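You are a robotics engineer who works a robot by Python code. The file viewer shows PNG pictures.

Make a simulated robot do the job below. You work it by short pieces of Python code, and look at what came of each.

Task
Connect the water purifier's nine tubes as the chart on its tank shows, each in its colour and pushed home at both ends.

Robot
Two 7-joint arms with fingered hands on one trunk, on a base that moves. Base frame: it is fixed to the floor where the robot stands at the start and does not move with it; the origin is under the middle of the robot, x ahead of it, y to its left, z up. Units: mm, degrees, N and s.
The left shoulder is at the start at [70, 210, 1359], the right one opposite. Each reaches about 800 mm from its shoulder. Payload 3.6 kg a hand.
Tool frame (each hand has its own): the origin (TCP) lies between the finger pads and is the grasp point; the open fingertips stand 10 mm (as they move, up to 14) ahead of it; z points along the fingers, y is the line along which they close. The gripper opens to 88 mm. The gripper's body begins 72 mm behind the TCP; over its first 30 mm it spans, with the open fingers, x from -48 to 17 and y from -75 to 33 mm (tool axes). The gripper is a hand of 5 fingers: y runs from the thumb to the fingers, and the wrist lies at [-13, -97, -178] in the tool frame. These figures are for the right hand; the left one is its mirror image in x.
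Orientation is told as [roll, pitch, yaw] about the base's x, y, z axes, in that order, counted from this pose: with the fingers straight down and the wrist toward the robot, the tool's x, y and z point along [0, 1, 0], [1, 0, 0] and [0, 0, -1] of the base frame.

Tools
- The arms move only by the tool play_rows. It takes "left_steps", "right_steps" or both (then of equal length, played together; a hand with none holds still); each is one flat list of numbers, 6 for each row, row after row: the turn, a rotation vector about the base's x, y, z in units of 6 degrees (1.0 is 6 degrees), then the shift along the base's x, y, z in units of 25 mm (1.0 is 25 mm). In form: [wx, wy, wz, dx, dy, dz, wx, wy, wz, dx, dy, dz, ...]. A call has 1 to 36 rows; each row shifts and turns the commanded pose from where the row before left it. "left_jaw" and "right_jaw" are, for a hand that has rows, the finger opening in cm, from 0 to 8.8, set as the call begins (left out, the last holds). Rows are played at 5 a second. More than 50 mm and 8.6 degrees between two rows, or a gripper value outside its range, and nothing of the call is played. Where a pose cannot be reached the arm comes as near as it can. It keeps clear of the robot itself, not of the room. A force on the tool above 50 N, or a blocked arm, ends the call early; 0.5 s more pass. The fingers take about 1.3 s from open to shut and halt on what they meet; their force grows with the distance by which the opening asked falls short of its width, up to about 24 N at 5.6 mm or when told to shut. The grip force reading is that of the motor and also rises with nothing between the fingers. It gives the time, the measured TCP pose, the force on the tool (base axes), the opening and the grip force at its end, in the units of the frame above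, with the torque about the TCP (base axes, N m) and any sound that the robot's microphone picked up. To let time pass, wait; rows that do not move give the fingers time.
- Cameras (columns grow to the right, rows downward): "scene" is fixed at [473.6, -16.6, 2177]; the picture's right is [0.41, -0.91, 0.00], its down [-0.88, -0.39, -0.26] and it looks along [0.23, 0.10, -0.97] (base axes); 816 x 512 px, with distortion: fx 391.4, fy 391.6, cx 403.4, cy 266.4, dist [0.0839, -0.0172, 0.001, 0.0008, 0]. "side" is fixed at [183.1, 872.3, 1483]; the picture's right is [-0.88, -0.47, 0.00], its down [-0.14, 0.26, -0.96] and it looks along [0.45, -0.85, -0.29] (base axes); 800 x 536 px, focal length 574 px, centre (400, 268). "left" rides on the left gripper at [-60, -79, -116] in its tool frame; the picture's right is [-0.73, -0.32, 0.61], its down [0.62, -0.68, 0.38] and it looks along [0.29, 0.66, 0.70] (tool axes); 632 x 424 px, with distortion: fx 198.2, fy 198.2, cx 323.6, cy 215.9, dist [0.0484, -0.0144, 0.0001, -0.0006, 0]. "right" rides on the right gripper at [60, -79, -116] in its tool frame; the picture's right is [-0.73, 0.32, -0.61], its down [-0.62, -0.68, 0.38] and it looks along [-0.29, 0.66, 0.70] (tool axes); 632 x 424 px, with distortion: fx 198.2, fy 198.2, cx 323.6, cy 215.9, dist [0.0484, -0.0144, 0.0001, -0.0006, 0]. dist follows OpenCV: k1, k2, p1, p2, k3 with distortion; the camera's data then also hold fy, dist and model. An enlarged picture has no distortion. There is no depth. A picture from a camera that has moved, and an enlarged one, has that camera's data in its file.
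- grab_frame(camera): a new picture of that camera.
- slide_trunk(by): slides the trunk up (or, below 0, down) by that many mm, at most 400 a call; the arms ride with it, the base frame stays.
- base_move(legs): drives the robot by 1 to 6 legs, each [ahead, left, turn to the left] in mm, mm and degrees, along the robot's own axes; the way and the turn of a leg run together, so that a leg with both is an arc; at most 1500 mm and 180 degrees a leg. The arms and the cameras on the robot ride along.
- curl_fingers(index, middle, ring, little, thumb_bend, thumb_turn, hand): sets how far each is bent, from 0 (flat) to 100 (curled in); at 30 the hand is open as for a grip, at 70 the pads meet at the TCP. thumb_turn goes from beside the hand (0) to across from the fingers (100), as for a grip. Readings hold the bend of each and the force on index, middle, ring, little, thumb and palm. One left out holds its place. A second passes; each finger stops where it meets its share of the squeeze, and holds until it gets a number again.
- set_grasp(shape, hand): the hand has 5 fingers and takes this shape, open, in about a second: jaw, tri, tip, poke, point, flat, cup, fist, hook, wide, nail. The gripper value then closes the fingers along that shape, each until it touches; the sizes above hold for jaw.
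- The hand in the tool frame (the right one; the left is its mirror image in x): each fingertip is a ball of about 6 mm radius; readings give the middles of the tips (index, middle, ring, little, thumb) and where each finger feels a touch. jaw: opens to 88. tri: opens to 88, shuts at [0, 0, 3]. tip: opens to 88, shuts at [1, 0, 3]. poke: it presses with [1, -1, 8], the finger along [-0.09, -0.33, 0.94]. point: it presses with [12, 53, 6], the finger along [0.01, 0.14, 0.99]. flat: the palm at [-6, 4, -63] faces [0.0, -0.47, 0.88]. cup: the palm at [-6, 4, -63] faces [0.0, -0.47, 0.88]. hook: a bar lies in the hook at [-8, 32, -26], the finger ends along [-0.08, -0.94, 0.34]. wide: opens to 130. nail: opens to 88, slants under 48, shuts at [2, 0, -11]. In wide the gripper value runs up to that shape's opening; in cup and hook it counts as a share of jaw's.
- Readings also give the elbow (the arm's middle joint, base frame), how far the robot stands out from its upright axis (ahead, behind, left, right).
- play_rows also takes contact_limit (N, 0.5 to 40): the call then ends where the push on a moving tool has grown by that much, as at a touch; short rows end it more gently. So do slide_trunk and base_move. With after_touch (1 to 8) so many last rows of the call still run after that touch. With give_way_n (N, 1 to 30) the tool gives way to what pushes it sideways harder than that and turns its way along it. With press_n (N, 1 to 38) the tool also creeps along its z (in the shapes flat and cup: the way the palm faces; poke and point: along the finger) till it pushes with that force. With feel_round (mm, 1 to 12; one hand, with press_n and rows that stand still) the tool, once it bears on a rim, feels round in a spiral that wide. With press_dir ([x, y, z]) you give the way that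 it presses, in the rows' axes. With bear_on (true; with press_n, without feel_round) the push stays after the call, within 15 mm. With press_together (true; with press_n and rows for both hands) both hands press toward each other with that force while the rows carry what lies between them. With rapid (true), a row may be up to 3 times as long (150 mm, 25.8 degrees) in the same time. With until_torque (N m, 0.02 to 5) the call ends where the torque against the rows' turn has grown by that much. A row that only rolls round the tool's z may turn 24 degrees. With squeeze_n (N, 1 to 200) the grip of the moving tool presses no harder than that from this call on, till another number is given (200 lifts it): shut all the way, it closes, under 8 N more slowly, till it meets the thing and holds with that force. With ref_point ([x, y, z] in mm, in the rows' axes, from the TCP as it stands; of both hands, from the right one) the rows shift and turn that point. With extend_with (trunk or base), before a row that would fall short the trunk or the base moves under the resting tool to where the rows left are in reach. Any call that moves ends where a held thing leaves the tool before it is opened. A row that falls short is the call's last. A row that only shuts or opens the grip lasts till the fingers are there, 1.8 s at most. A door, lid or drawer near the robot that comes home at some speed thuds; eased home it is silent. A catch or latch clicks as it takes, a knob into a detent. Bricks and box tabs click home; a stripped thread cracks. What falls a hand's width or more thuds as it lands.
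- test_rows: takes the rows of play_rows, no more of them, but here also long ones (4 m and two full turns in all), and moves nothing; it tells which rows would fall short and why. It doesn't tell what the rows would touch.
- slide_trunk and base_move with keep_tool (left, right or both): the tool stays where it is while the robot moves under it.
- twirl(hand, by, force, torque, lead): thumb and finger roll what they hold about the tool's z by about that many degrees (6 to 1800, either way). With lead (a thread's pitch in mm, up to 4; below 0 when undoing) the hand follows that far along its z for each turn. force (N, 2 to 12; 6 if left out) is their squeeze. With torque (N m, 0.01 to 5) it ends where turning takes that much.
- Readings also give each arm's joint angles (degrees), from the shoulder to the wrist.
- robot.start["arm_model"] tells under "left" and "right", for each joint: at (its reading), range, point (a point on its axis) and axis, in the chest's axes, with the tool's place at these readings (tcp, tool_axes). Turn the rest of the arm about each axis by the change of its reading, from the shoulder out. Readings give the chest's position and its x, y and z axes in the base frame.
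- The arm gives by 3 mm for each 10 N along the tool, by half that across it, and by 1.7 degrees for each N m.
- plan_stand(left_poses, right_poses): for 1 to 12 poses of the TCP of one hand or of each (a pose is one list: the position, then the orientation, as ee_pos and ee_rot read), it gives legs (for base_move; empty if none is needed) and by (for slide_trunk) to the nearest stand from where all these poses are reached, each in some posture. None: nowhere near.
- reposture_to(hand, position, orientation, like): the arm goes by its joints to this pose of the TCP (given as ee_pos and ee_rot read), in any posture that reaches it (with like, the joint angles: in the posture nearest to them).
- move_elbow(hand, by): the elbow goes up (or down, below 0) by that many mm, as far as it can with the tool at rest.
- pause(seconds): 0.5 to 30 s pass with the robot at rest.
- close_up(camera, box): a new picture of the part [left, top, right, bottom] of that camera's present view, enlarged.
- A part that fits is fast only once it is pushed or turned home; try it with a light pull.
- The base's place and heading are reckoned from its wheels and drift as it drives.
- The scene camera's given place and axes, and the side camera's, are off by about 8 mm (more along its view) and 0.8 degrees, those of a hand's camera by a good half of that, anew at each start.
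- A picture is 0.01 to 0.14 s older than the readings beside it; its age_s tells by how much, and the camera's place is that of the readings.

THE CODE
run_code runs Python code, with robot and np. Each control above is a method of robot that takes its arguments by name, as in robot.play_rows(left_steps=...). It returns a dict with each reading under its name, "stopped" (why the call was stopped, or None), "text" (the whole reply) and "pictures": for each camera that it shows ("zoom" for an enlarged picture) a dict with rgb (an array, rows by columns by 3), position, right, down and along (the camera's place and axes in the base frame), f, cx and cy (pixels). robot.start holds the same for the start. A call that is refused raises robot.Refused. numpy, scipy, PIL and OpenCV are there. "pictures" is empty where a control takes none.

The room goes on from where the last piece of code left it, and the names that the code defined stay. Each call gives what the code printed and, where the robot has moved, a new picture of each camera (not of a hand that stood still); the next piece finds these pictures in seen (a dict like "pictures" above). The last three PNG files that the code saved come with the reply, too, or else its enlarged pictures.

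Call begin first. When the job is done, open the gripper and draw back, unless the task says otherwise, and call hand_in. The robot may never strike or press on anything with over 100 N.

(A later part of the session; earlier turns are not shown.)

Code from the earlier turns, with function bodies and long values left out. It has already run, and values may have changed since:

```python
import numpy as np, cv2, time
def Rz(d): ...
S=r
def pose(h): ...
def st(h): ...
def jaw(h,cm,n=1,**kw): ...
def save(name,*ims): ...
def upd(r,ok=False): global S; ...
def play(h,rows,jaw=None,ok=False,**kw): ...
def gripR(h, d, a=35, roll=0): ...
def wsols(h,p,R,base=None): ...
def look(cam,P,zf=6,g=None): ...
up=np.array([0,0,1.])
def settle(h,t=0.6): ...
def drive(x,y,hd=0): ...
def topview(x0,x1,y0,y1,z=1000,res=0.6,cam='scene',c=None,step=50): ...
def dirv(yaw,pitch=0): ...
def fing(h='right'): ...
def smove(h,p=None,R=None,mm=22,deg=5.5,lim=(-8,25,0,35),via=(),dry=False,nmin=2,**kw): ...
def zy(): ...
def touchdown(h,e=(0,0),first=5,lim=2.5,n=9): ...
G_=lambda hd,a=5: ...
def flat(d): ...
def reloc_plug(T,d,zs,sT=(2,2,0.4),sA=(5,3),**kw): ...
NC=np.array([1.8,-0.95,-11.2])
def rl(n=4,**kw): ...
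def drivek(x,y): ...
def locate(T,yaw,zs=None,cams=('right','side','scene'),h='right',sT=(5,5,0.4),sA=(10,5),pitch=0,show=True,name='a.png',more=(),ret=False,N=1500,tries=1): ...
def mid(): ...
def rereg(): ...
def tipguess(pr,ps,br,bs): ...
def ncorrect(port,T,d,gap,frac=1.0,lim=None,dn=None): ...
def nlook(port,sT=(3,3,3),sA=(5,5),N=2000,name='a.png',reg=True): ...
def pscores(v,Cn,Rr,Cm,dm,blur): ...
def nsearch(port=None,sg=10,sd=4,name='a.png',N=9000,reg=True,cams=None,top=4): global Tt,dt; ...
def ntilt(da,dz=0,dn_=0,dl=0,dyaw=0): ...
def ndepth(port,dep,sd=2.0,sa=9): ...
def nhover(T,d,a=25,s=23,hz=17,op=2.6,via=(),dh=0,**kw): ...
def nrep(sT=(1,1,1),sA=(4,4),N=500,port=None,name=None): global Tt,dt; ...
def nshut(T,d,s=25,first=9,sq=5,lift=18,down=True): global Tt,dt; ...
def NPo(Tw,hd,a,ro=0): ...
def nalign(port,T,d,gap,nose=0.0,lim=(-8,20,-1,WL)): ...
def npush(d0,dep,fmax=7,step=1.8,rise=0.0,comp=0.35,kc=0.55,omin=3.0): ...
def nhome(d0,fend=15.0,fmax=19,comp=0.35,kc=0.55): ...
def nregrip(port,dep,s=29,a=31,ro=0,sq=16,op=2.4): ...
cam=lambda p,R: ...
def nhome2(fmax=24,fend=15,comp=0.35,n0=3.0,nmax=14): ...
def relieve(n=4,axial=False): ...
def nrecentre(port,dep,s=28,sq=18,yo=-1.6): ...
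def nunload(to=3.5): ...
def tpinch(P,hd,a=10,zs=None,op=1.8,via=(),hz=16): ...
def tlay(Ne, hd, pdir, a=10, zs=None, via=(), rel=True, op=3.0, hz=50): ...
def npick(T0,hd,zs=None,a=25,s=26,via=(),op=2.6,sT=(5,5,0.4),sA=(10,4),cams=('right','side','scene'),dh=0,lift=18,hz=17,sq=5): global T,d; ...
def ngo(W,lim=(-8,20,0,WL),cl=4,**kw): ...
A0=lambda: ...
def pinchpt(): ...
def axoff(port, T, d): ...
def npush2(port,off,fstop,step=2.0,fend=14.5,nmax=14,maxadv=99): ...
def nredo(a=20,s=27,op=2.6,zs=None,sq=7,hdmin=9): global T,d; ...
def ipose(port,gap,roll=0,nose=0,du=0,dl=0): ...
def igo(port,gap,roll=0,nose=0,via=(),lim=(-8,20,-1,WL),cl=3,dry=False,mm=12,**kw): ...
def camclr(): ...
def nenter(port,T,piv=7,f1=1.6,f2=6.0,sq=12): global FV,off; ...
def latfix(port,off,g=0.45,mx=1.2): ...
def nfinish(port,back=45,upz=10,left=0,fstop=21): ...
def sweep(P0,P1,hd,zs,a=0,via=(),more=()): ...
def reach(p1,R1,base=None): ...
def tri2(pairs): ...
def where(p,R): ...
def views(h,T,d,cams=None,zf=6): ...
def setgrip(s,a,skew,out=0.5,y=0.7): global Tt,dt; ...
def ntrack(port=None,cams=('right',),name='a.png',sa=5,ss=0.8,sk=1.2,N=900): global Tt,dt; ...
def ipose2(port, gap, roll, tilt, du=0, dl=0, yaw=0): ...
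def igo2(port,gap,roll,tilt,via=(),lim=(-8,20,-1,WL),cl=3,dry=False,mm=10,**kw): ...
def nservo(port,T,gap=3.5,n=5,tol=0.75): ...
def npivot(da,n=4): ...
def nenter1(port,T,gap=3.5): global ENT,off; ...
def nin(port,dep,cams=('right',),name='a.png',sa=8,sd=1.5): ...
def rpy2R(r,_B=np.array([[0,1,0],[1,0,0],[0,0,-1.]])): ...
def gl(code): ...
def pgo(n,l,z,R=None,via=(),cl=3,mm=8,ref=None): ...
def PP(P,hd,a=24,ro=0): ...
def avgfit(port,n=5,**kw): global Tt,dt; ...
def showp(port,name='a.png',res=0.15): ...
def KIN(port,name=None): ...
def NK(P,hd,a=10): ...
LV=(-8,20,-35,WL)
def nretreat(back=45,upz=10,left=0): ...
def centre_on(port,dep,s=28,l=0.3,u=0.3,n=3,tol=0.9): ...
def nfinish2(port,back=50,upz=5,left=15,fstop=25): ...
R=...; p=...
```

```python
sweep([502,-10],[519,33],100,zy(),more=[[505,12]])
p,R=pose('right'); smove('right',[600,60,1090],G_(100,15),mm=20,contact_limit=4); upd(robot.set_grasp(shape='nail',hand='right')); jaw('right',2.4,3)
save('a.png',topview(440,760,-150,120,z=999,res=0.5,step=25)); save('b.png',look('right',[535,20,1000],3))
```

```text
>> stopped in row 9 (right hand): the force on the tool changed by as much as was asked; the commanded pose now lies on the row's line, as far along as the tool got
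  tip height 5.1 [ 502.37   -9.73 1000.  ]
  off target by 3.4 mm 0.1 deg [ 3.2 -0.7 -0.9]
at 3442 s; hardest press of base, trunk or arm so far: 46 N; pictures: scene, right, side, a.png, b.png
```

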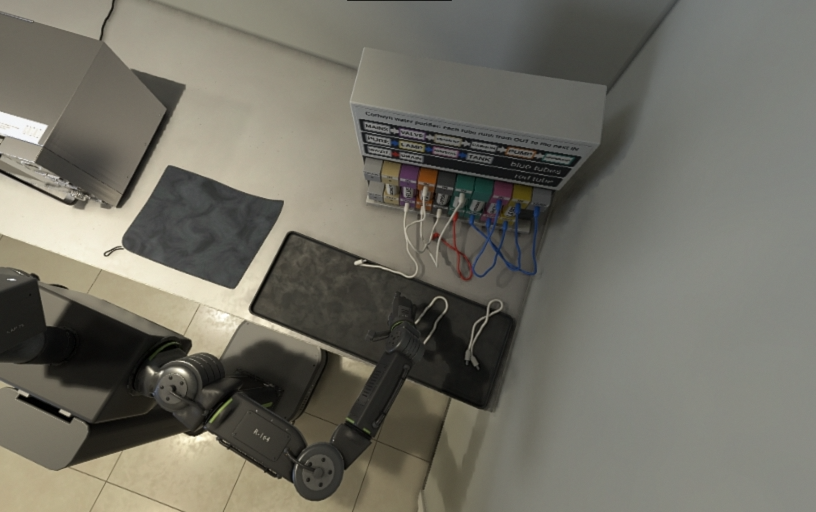

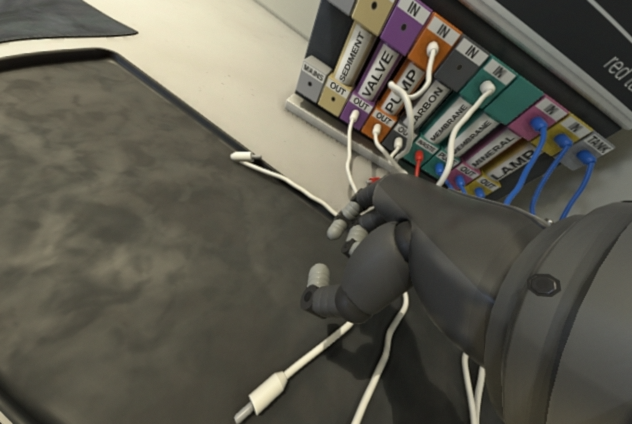

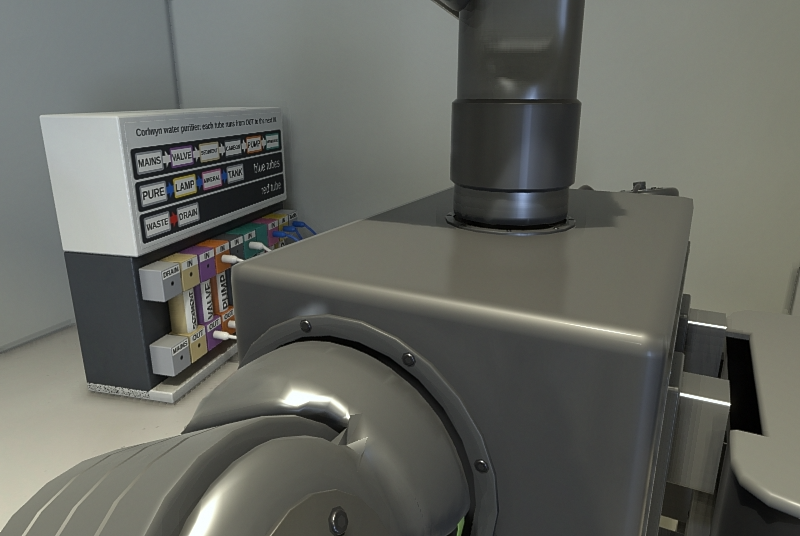

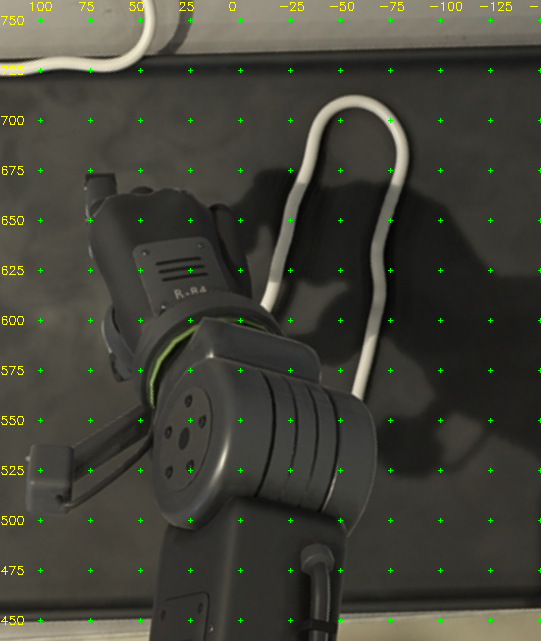

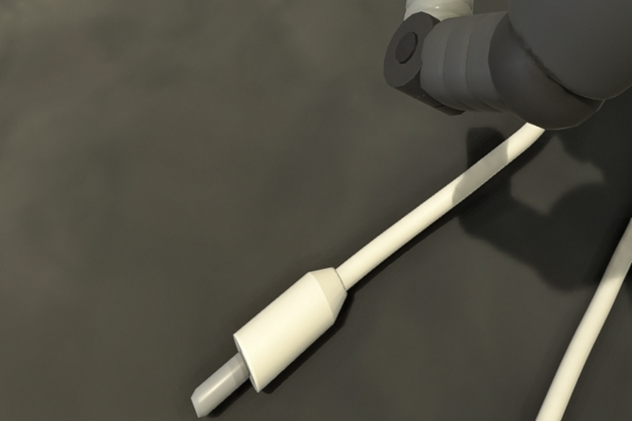

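```python
T,d=locate([505,38,zy()+7],155,zy(),cams=('right',),sT=(10,10,0.4),sA=(10,2),name='a.png',N=4000)
hd=np.degrees(np.arctan2(d[1],d[0])); R=gripR('right',flat(d),20,0); p=T-d*27-R@NC
for b in ([220,564],[220,480],[220,400],[160,480],[160,400],[160,330]):
    Q,E,mg,W=wsols('right',p,R,b+[0,1339]); k=(Q[:,5]<0)&(E[:,2]>1200)&(Q[:,2]<-70)
    print(b,reach(p,R,b+[0,1339]),'| high',(mg[k].max().round(),Q[k][mg[k].argmax()].round()) if k.any() else None)
```

```text
fit T [ 505.69   35.29 1001.87] d [-0.91  0.41 -0.01] yaw 155.8 pitch -0.7 ['right 77/77/77']
[220, 564] mg 1 q [92, 80, -137, 58, 153, -80, -105] E [364, 55, 1319] | high (np.float64(1.0), array([  92.,   80., -137.,   58.,  153.,  -80., -105.]))
[220, 480] mg 16 q [-49, 96, 6, 84, 148, -65, -93] E [338, -35, 1342] | high (np.float64(13.0), array([  96.,   88., -133.,   84.,  140.,  -68.,  -88.]))
[220, 400] mg 24 q [-41, 95, 1, 100, 140, -54, -80] E [331, -116, 1341] | high None
[160, 480] mg 12 q [93, 76, -134, 71, 150, -69, -92] E [328, -22, 1324] | high (np.float64(12.0), array([  93.,   76., -134.,   71.,  150.,  -69.,  -92.]))
[160, 400] mg 22 q [83, 79, -116, 89, 138, -59, -76] E [312, -107, 1315] | high (np.float64(22.0), array([  83.,   79., -116.,   89.,  138.,  -59.,  -76.]))
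[160, 330] mg 30 q [78, 77, -111, 100, 131, -51, -64] E [321, -173, 1309] | high (np.float64(30.0), array([  78.,   77., -111.,  100.,  131.,  -51.,  -64.]))
at 3442 s; hardest press of base, trunk or arm so far: 46 N; pictures: a.png
```

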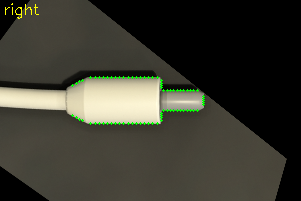

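```python
p,R=pose('right'); smove('right',[620,130,1110],G_(100,15),mm=20,contact_limit=4)
drive(165,430); rereg(); st('right')
def npick2(T0,hd,zs,a=21,s=27,op=2.4,via=(),dh=0,cams=('right',),sT=(5,5,0.4),sA=(10,3),shut=True):
    global T,d
    T,d=np.array([T0[0],T0[1],zs+7.]),dirv(hd)
    nhover(T,d,a=a,s=s,op=op,hz=30,via=via,dh=dh,contact_limit=3); settle('right',0.5)
    T,d=locate(T,hd,zs,cams=cams,sT=sT,sA=sA,name=None,N=3000)
    R=gripR('right',Rz(dh)@flat(d),a,0); smove('right',T-d*s-R@NC+[0,0,15],R,mm=10,contact_limit=3); settle('right',0.4)
    T,d=reloc_plug(T,d,zs,cams=cams,name=None)
    p,R=pose('right'); C0=T-d*s; e=C0-(p+R@NC); touchdown('right',e[:2],first=7,lim=2.2)
    p,R=pose('right'); print('NC',p+R@NC-C0,S['right_finger forces'],[x for x in S.get('right_touch',[]) if x])
    T,d=locate(T,np.degrees(np.arctan2(d[1],d[0])),zs,cams=('right',),sT=(3,2,0.4),sA=(6,2),name='b.png',N=2000); O=p+R@NC; print('s',(T-O)@d,'side',(T-O)@np.cross(up,d))
    if shut and (O-C0)[2]<2.3 and 24.5<(T-O)@d<30.5: nclose()
def nclose(s=27):
    global T,d
    T,d=nshut(T,d,s=s,sq=8,lift=0,down=False)
    play('right',[[0]*6]*3,0,squeeze_n=12,press_n=3,press_dir=[0,0,-1]); fing()
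    play('right',[[0,0,0,0,0,6/25]]*3+[[0]*6]*2); fing(); T,d=nrep((1.5,1.5,1.5),(5,5),1200,name='a.png')
```

```text
base [164.4, 432.6, -0.9]
reloc [('T2', 0.97), ('T4', 0.81), ('B0', 0.99), ('B1', 0.99)] change [-0.48  3.2  -0.34  0.3 ] rms 0.04
reloc [('T2', 0.97), ('T4', 0.81), ('B1', 0.99), ('B0', 0.99)] change [-0.03 -0.02  0.04 -0.  ] rms 0.03
right t 3447.3 p [563.2, -3.2, 1110.2] rot [15.1, 0.0, 10.0] F [-0.8, -0.7, 0.0] M [-0.02, -0.04, 0.0] open 24.1 grip 0.0 
   q [104.5, 103.3, -112.9, 110.7, 102.2, -47.0, -5.6] elbow [187.7, -83.9, 1317.6]
at 3447 s; hardest press of base, trunk or arm so far: 46 N; pictures: scene, right, left, side, 8362_zoom.png, 8365_zoom.png, 8366_zoom.png
```

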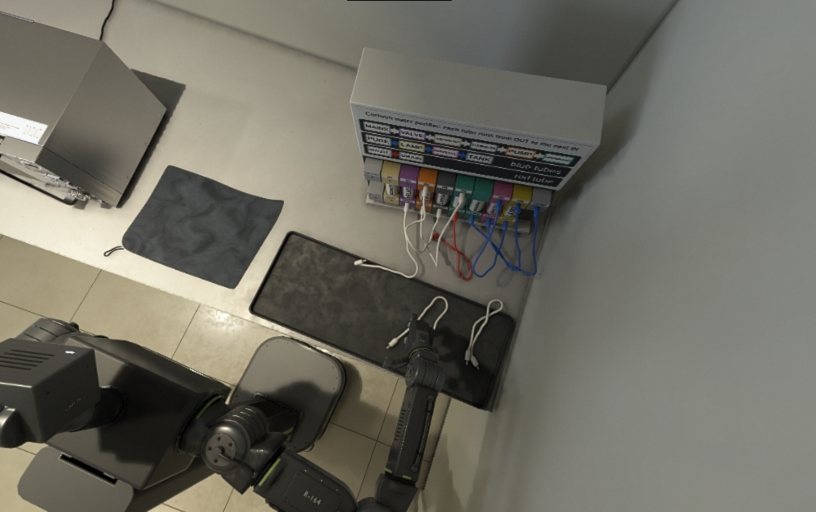

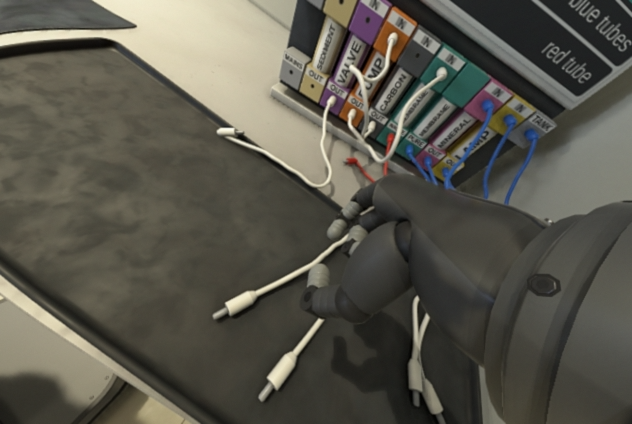

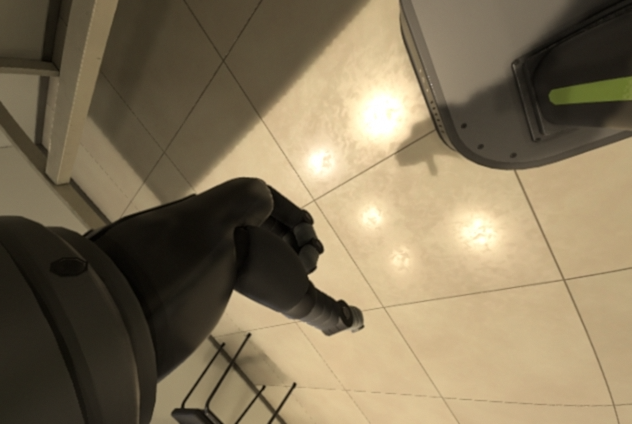

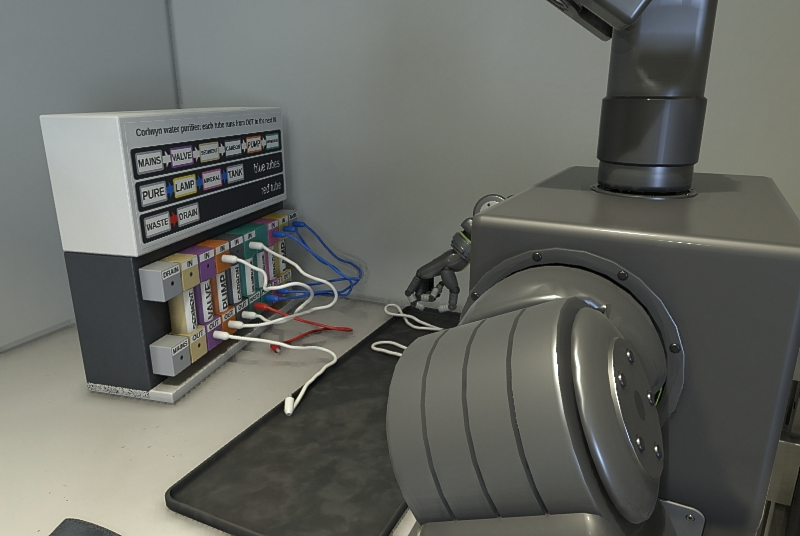

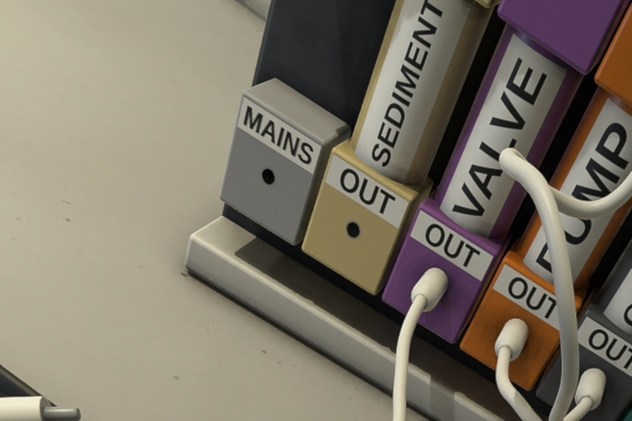

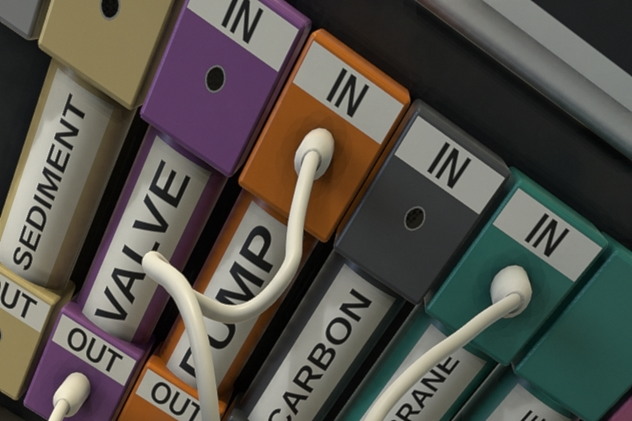

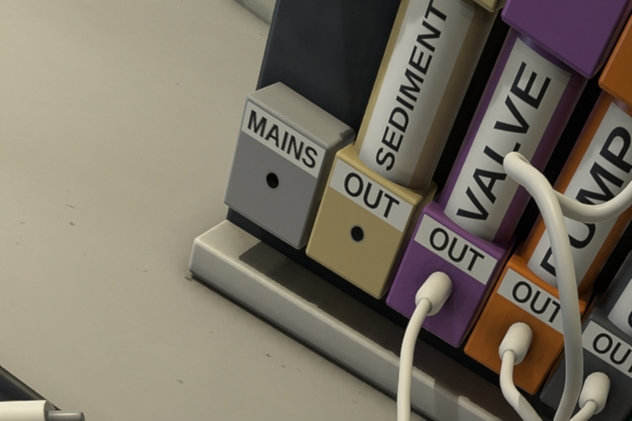

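```python
print(S['robot x, y, heading']); CAMS=('right','scene')
npick2(T,156,zy(),a=21,s=27,via=[(np.array([560,10,1090.]),G_(130,18))])
```

```text
[164.4, 432.6, -0.9]
fit T [ 507.14   37.91 1001.12] d [-0.9   0.43 -0.04] yaw 154.4 pitch -2.2 ['right 52/52/77']
Traceback (most recent call last):
  File "code604", line 2, in <module>
    npick2(T,156,zy(),a=21,s=27,via=[(np.array([560,10,1090.]),G_(130,18))])
    ~~~~~~^^^^^^^^^^^^^^^^^^^^^^^^^^^^^^^^^^^^^^^^^^^^^^^^^^^^^^^^^^^^^^^^^^
  File "code603", line 8, in npick2
    R=gripR('right',Rz(dh)@flat(d),a,0); smove('right',T-d*s-R@NC+[0,0,15],R,mm=10,contact_limit=3); settle('right',0.4)
                                                                                                     ~~~~~~^^^^^^^^^^^^^
  File "code19", line 46, in settle
    def settle(h,t=0.6): upd(robot.pause(seconds=t))
                             ~~~~~~~~~~~^^^^^^^^^^^
Refused: 0.4 is not a number from 0.5 to 30
at 3455 s; hardest press of base, trunk or arm so far: 46 N; pictures: scene, right, side, 8372_zoom.png
```

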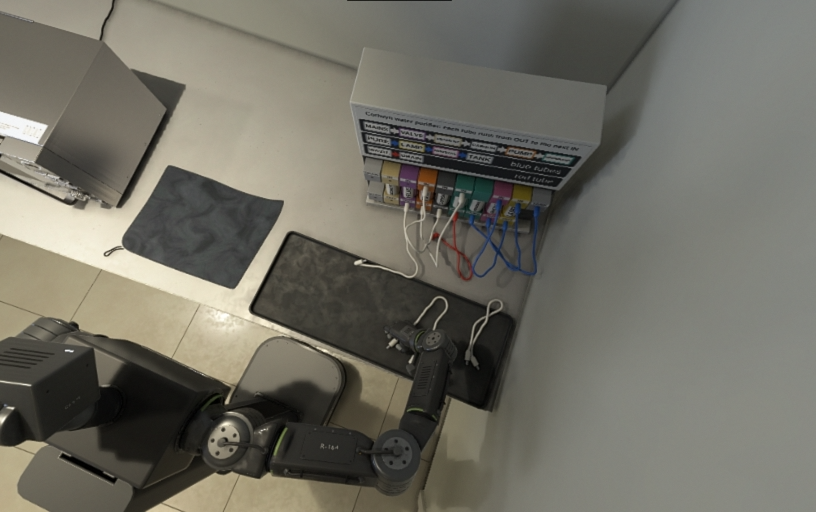

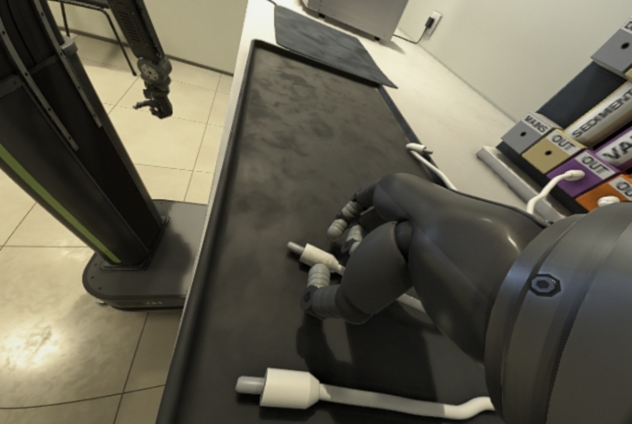

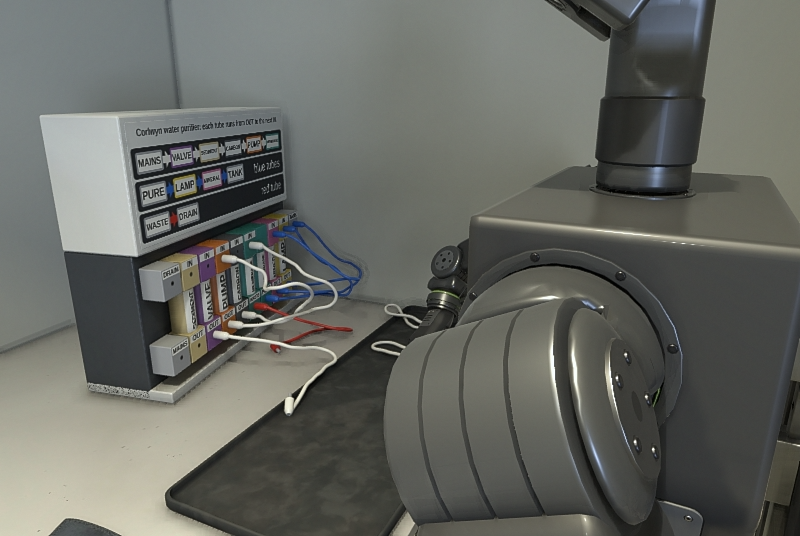

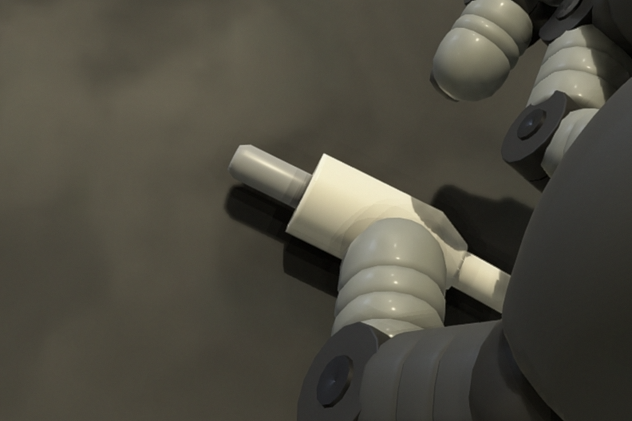

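```python
def ndownpick(zs,s=27,cams=('right',),shut=True):
    global T,d
    settle('right',0.5); T,d=reloc_plug(T,d,zs,cams=cams,name=None)
    p,R=pose('right'); C0=T-d*s; e=C0-(p+R@NC); touchdown('right',e[:2],first=7,lim=2.2)
    p,R=pose('right'); print('NC',p+R@NC-C0,S['right_finger forces'],[x for x in S.get('right_touch',[]) if x])
    T,d=locate(T,np.degrees(np.arctan2(d[1],d[0])),zs,cams=('right',),sT=(3,2,0.4),sA=(6,2),name='b.png',N=2000); O=p+R@NC; print('s',(T-O)@d,'side',(T-O)@np.cross(up,d))
    if shut and (O-C0)[2]<2.3 and 24.5<(T-O)@d<30.5: nclose()
def npick2(T0,hd,zs,a=21,s=27,op=2.4,via=(),dh=0,cams=('right',),sT=(5,5,0.4),sA=(10,3),shut=True):
    global T,d
    T,d=np.array([T0[0],T0[1],zs+7.]),dirv(hd)
    nhover(T,d,a=a,s=s,op=op,hz=30,via=via,dh=dh,contact_limit=3); settle('right',0.5)
    T,d=locate(T,hd,zs,cams=cams,sT=sT,sA=sA,name=None,N=3000)
    R=gripR('right',Rz(dh)@flat(d),a,0); smove('right',T-d*s-R@NC+[0,0,15],R,mm=10,contact_limit=3)
    ndownpick(zs,s,cams,shut)
ndownpick(zy())
```

```text
fit T [ 505.88   38.88 1000.98] d [-0.9   0.44 -0.05] yaw 153.6 pitch -3.1 ['right 55/58/77']
  >> stopped in row 9 (right hand): the force on the tool changed by as much as was asked; the commanded pose now lies on the row's line, as far along as the tool got
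NC [ 2.06 -0.62  0.07] [0.0, 0.1, 0.0, 0.0, 0.0, 0.0] []
fit T [ 505.3    39.06 1001.19] d [-0.9   0.43 -0.04] yaw 154.5 pitch -2.0 ['right 57/63/77']
s 29.721615847456363 side 0.01781920311019559
  NC-C [ 2.45 -1.15  0.37] touch [] [0.0, 0.1, 0.0, 0.0, 0.0, 0.0]
  tips [[3.1, 8.6, -10.9], [-6.6, -1.7, -49.1], [1.1, -13.0, -12.4]] touch [[1.9, 6.5, -9.1], [0.8, -8.9, -10.6]] f [7.8, 0.0, 0.0, 0.1, 9.7, 0.0] open 9.2 grip 8.1 t 3460.4
  t3460.4 s 27.7 out -2.5 y -0.5 a 20.3 skew -2.4 | I [  3.1   8.6 -10.9] T [  1.1 -13.  -12.4] I 7.8 M 0.0 T 9.7 o 9.2
  tips [[3.0, 8.1, -10.8], [-6.6, -1.7, -49.1], [1.1, -13.0, -12.4]] touch [[2.1, 6.6, -10.3], [1.8, -9.1, -11.3]] f [13.0, 0.1, 0.1, 0.0, 13.1, 0.0] open 8.7 grip 11.7 t 3461.3
  tips [[3.0, 8.1, -10.8], [-6.6, -1.7, -49.1], [1.1, -13.0, -12.4]] touch [[2.6, 4.9, -11.2], [1.6, -8.8, -11.7]] f [10.6, 0.0, 0.0, 0.1, 10.6, 0.1] open 7.9 grip 11.8 t 3462.4
  t3462.4 s 27.5 out -3.9 y 0.2 a 19.1 skew -3.2 | I [  3.    8.1 -10.8] T [  1.1 -13.  -12.4] I 10.6 M 0.0 T 10.6 o 7.9
at 3462 s; hardest press of base, trunk or arm so far: 46 N; pictures: scene, right, side, b.png, a.png
```

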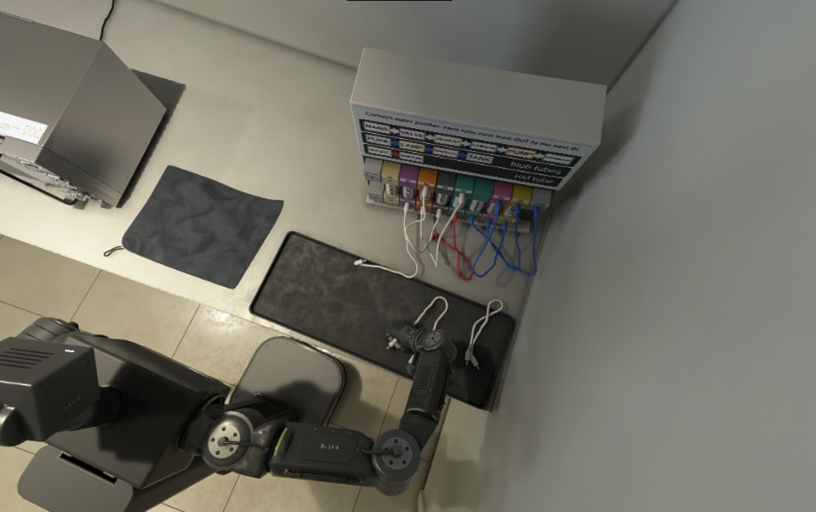

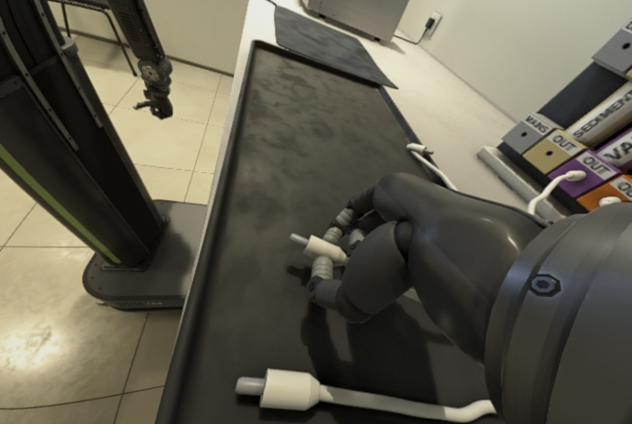

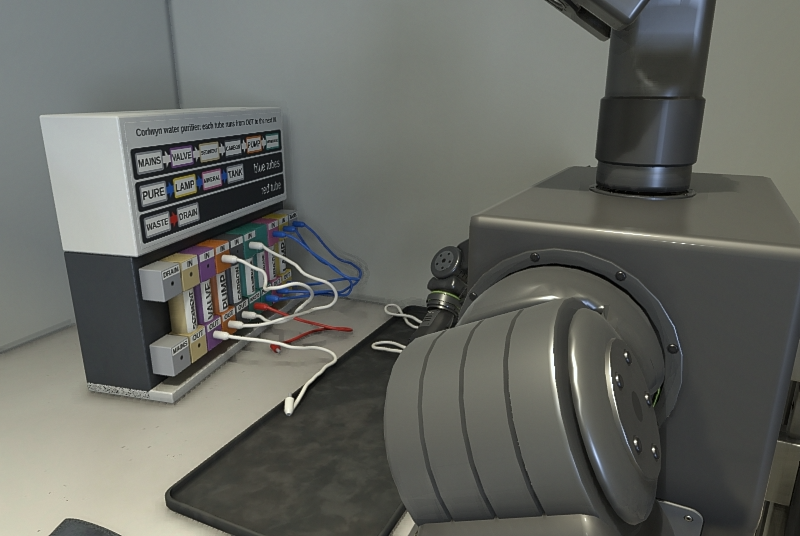

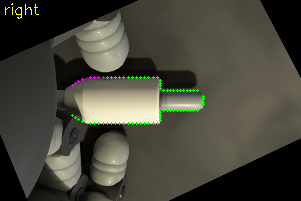

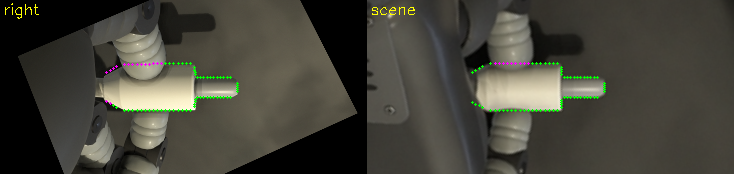

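```python
port=('B',1); setgrip(27.5,19,-3,out=0.5,y=1)
ngo([(515,95,1022,135,20),(535,175,1026,108,20)],mm=14); fing()
drivek(140,590)
ngo([(555,265,1028,90,20),(590,355,1030,68,20),(665,385,1040,42,20)],mm=14); fing(); rereg()
T,d=nrep((1,1,1),(5,4),1200,name='a.png'); save('b.png',topview(440,950,-20,500,z=998,res=0.8))
```

```text
off target by 4.5 mm 0.3 deg [-1.5   2.19  3.68]
  tips [[3.0, 8.1, -10.8], [-6.6, -1.7, -49.1], [1.7, -12.2, -11.4]] touch [[2.9, 4.9, -11.0], [2.1, -9.6, -12.0]] f [10.6, 0.1, 0.0, 0.0, 10.5, 0.0] open 7.8 grip 12.0 t 3468.6
base [138.9, 585.4, -0.9]
right t 3472.6 p [543.3, 148.1, 1016.7] rot [19.7, 0.3, 17.8] F [0.0, -0.4, -0.7] M [0.0, 0.04, -0.02] open 7.8 grip 11.8 
   q [86.0, 91.3, -115.8, 94.9, 132.8, -35.2, -40.1] elbow [220.1, 66.8, 1325.7]
  off target by 3.5 mm 0.3 deg [2.26 1.56 2.18]
  tips [[3.9, 7.8, -11.0], [-6.6, -1.7, -49.1], [2.0, -11.7, -11.5]] touch [[3.2, 5.4, -10.0], [2.9, -8.5, -10.1]] f [11.4, 0.0, 0.1, 0.0, 10.8, 0.1] open 7.1 grip 11.5 t 3484.4
reloc [('B0', 0.99), ('B1', 0.99)] change [ 0.   -3.98 -0.01 -0.07] rms 0.01
reloc [('B0', 0.99), ('B1', 0.99)] change [ 0.04  0.01 -0.   -0.  ] rms 0.01
  t3484.4 s 26.3 out 3.2 y 1.6 a 1.0 skew -9.8 | I [  3.9   7.8 -11. ] T [  2.  -11.7 -11.5] I 11.4 M 0.0 T 10.8 o 7.1
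at 3487 s; hardest press of base, trunk or arm so far: 46 N; pictures: scene, right, left, side, a.png, b.png
```

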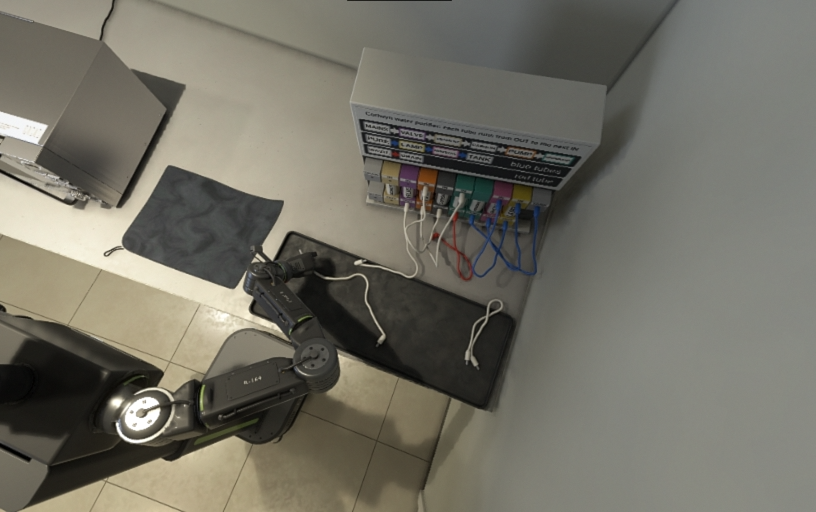

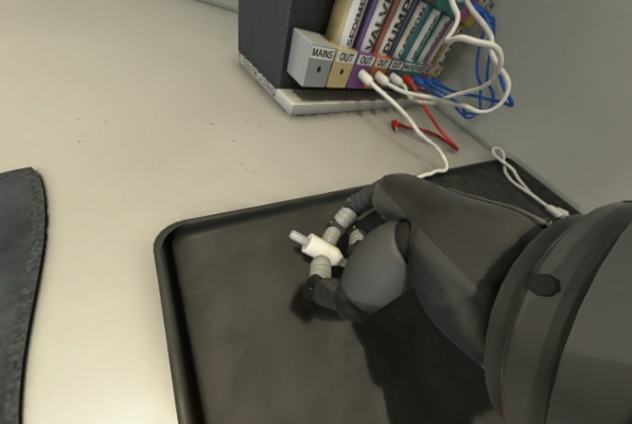

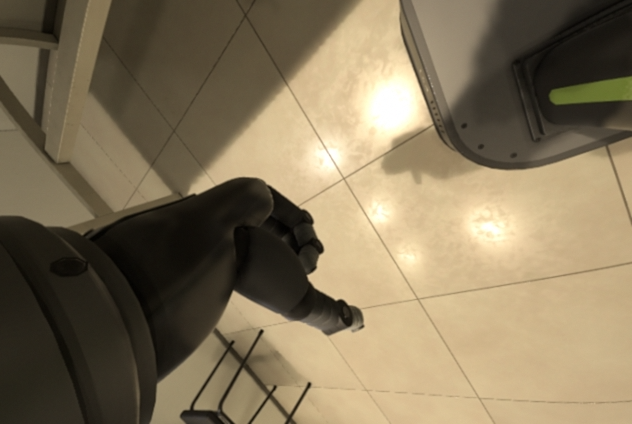

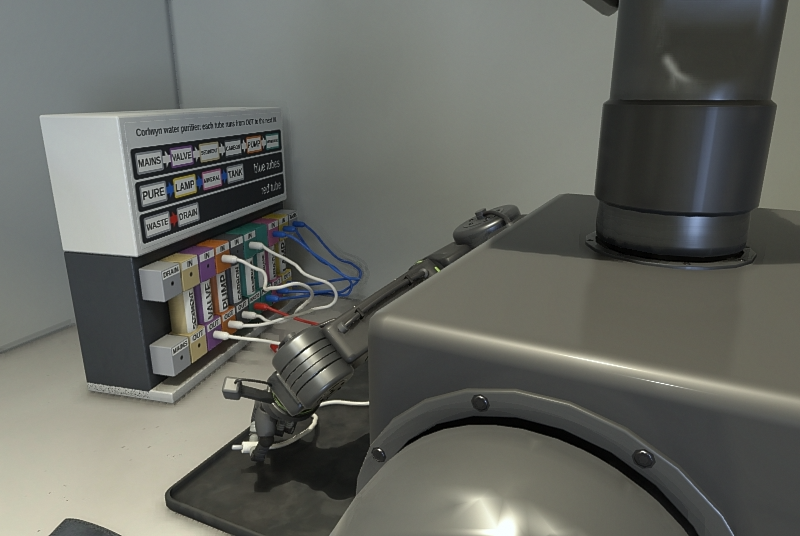

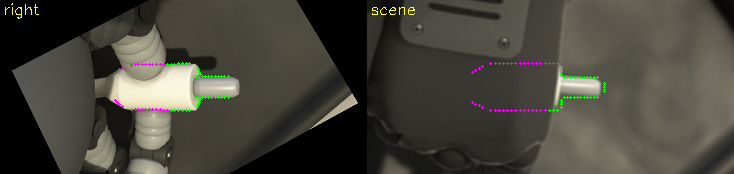

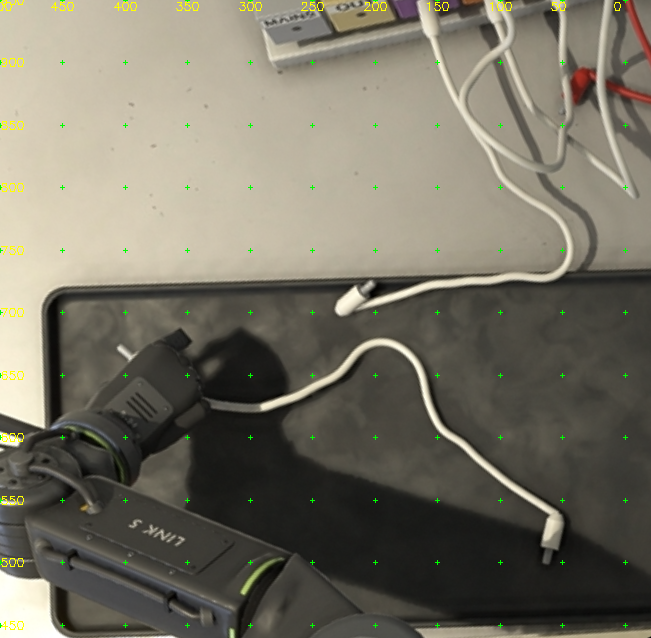

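```python
CAMS=('right','side','scene'); T,d=nrep((1,1,1),(4,3),1200,name=None)
K=[PP([720,375,1046],30,19),PP([790,300,1052],18,18),PP([810,225,1056],12,17,-8)]
smove('right',*K[-1],via=K[:-1],mm=14,contact_limit=3); settle('right',0.5); fing(); T,d=nrep((1,1,1),(6,4),1500,port=port,name='b.png')
drivek(223,590); rereg(); CAMS=('right','scene'); T,d=nrep((1,1,1),(4,3),1200,port=port,name='a.png')
for ro in (-5,-10,-15):
    for gap,tl in ((-4,12),(-4,16),(-13,24)): print(ro,gap,tl,where(*ipose2(port,gap,ro,tl)),reach(*ipose2(port,gap,ro,tl))[:6])
```

```text
t3484.4 s 25.6 out 4.1 y 1.4 a -5.4 skew -18.9 | I [  3.9   7.8 -11. ] T [  2.  -11.7 -11.5] I 11.4 M 0.0 T 10.8 o 7.1
  tips [[3.1, 8.1, -10.0], [-6.6, -1.7, -49.1], [2.2, -12.1, -11.8]] touch [[3.8, 4.2, -9.4], [2.1, -7.8, -12.2]] f [10.7, 0.1, 0.1, 0.0, 10.8, 0.1] open 7.3 grip 12.1 t 3500.4
  t3500.4 s 27.7 out 1.6 y -0.2 a 2.6 skew -6.7 | I [  3.1   8.1 -10. ] T [  2.2 -12.1 -11.8] I 10.7 M 0.1 T 10.8 o 7.3
     gap 69.6 left 51.27 up -0.88 nose left 8.5 up 13.6
base [228.1, 589.8, -1.2]
right t 3502.9 p [810.4, 219.6, 1043.2] rot [17.6, -7.9, -78.4] F [0.2, -0.4, -0.1] M [0.01, 0.0, 0.0] open 7.7 grip 12.0 
   q [92.9, 46.2, -121.5, 92.0, 43.9, -79.4, 144.1] elbow [518.4, 166.9, 1336.4]
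reloc [('B0', 0.96), ('B1', 0.95)] change [-1.73 -1.36  0.14 -0.19] rms 0.01
reloc [('B0', 0.97), ('B1', 0.97)] change [-0.24  0.08  0.08 -0.  ] rms 0.00
  t3502.9 s 28.5 out 1.8 y 1.8 a 2.8 skew -5.8 | I [  2.6   7.8 -10.5] T [  1.1 -13.2 -11.5] I 11.6 M 0.0 T 11.5 o 7.7
     gap 67.8 left 49.19 up -1.00 nose left 7.4 up 13.8
-5 -4 12 cam clr -37 col -0.82 up 113 | wrist clr 12 col -1.28 up 148 | base clr 12 col -0.32 up 95 | thumb clr 15 col 0.27 up 31 mg 14 
-5 -4 16 cam clr -29 col -0.84 up 113 | wrist clr 23 col -1.29 up 142 | base clr 19 col -0.33 up 91 | thumb clr 17 col 0.27 up 28 mg 15 
-5 -13 24 cam clr -21 col -0.87 up 112 | wrist clr 34 col -1.31 up 128 | base clr 23 col -0.34 up 79 | thumb clr 12 col 0.27 up 23 mg 18 
-10 -4 12 cam clr -37 col -1.01 up 105 | wrist clr 12 col -1.53 up 138 | base clr 12 col -0.49 up 89 | thumb clr 15 col 0.22 up 28 mg 12 
-10 -4 16 cam clr -29 col -1.03 up 105 | wrist clr 23 col -1.53 up 132 | base clr 19 col -0.48 up 84 | thumb clr 17 col 0.23 up 25 mg 13 
-10 -13 24 cam clr -21 col -1.06 up 103 | wrist clr 34 col -1.52 up 118 | base clr 23 col -0.47 up 73 | thumb clr 12 col 0.24 up 20 mg 16 
-15 -4 12 cam clr -37 col -1.19 up 95 | wrist clr 12 col -1.76 up 126 | base clr 12 col -0.64 up 82 | thumb clr 15 col 0.18 up 24 mg 10 
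-15 -4 16 cam clr -29 col -1.21 up 95 | wrist clr 23 col -1.75 up 120 | base clr 19 col -0.62 up 78 | thumb clr 17 col 0.18 up 22 mg 11 
-15 -13 24 cam clr -21 col -1.23 up 94 | wrist clr 34 col -1.72 up 106 | base clr 23 col -0.59 up 67 | thumb clr 12 col 0.20 up 16 mg 15
at 3503 s; hardest press of base, trunk or arm so far: 46 N; pictures: scene, right, left, side, b.png, a.png
```

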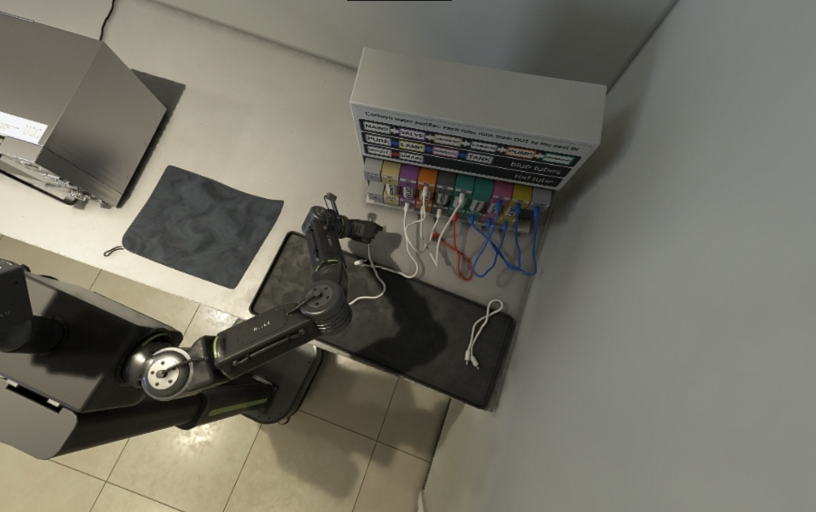

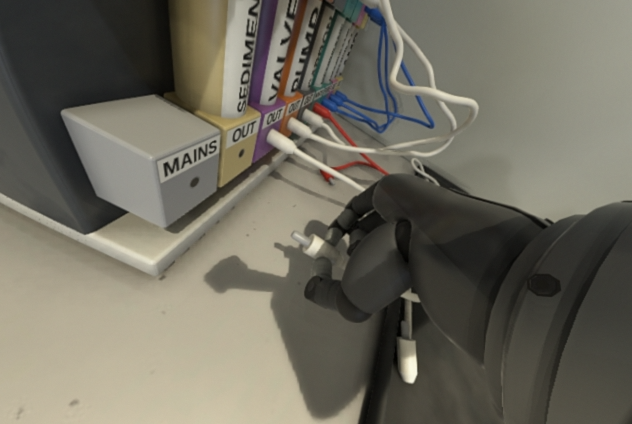

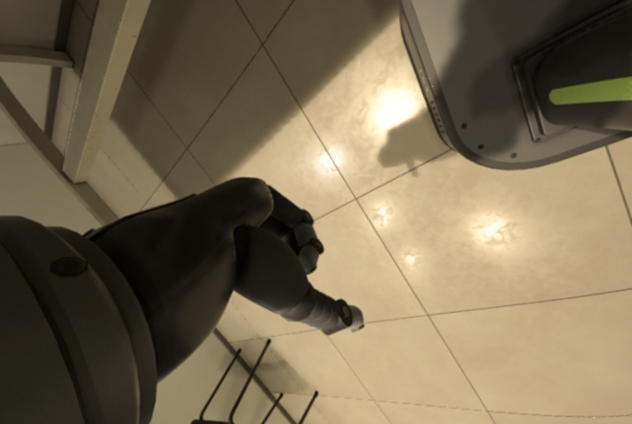

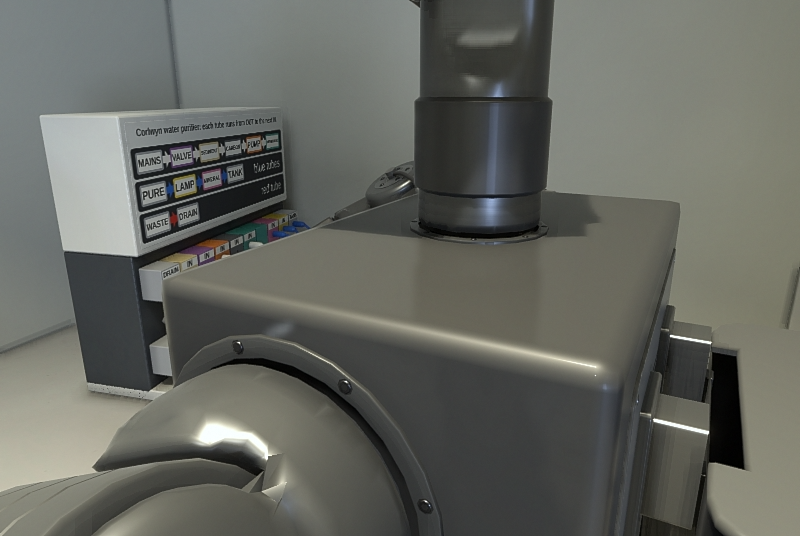

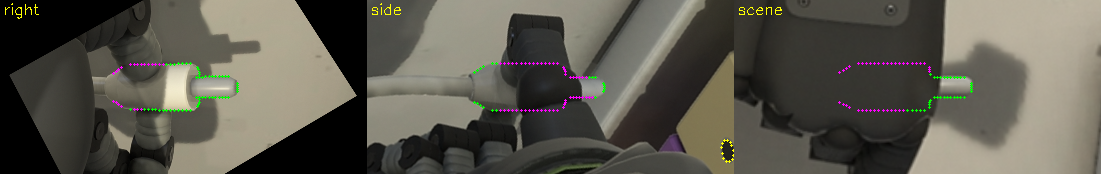

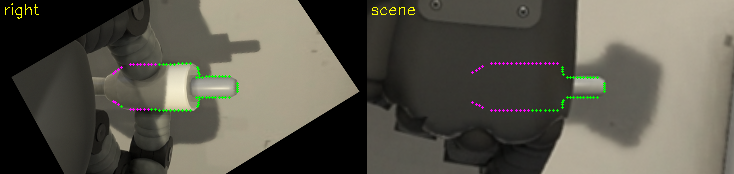

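```python
igo2(port,42,-8,14,mm=10,lim=LV); drivek(224,505); rereg(); CAMS=('right','side','scene')
igo2(port,30,-8,14,mm=8,lim=LV); rl(); T,d=nrep((1,1,1),(4,3),1200,port=port,name=None); T,d=avgfit(port,n=3); showp(port); st('right')
```

```text
cam clr 13 col -0.95 up 108 | wrist clr 63 col -1.43 up 139 | base clr 62 col -0.42 up 89 | thumb clr 62 col 0.24 up 28
base [225.3, 507.2, -1.2]
right t 3509.8 p [845.5, 179.8, 1044.6] rot [14.8, -7.9, -83.8] F [-0.6, -0.8, -0.8] M [0.0, -0.02, 0.01] open 8.0 grip 11.9 
   q [93.7, 31.0, -124.5, 76.7, 57.1, -81.0, 144.3] elbow [561.4, 149.4, 1340.6]
reloc [('B0', 0.85), ('B1', 0.99)] change [ 0.92  2.03 -0.96 -0.01] rms 0.00
reloc [('B0', 0.88), ('B1', 0.97)] change [-0.03  0.05  0.05  0.  ] rms 0.01
   cam clr 1 col -0.95 up 108 | wrist clr 51 col -1.43 up 139 | base clr 50 col -0.42 up 89 | thumb clr 50 col 0.24 up 28
reloc [('B1', 0.94)] change [-1.17 -0.58  0.05 -0.  ] rms 0.00
  t3511.5 s 27.7 out 2.5 y 0.8 a -0.7 skew -10.5 | I [ 5.2  8.5 -9.8] T [  2.8 -11.8 -11.4] I 10.1 M 0.0 T 10.2 o 7.0
     gap 29.9 left 2.99 up 1.52 nose left 7.0 up 13.5
  spread [0.02 0.04 0.07] Tt [ 31.02  -7.03 -10.2 ] a -4.7 skew -13.2 | gap 30.5 left 4.40 up 3.01 nose left 10.4 up 16.8
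right t 3511.5 p [854.3, 183.8, 1045.6] rot [14.7, -7.9, -83.7] F [-0.3, -0.4, -0.4] M [0.02, 0.01, 0.02] open 7.0 grip 12.0 
   q [92.8, 29.1, -123.7, 73.0, 57.7, -80.5, 142.6] elbow [565.6, 160.9, 1338.0]
at 3511 s; hardest press of base, trunk or arm so far: 46 N; pictures: scene, right, left, side, a.png
```

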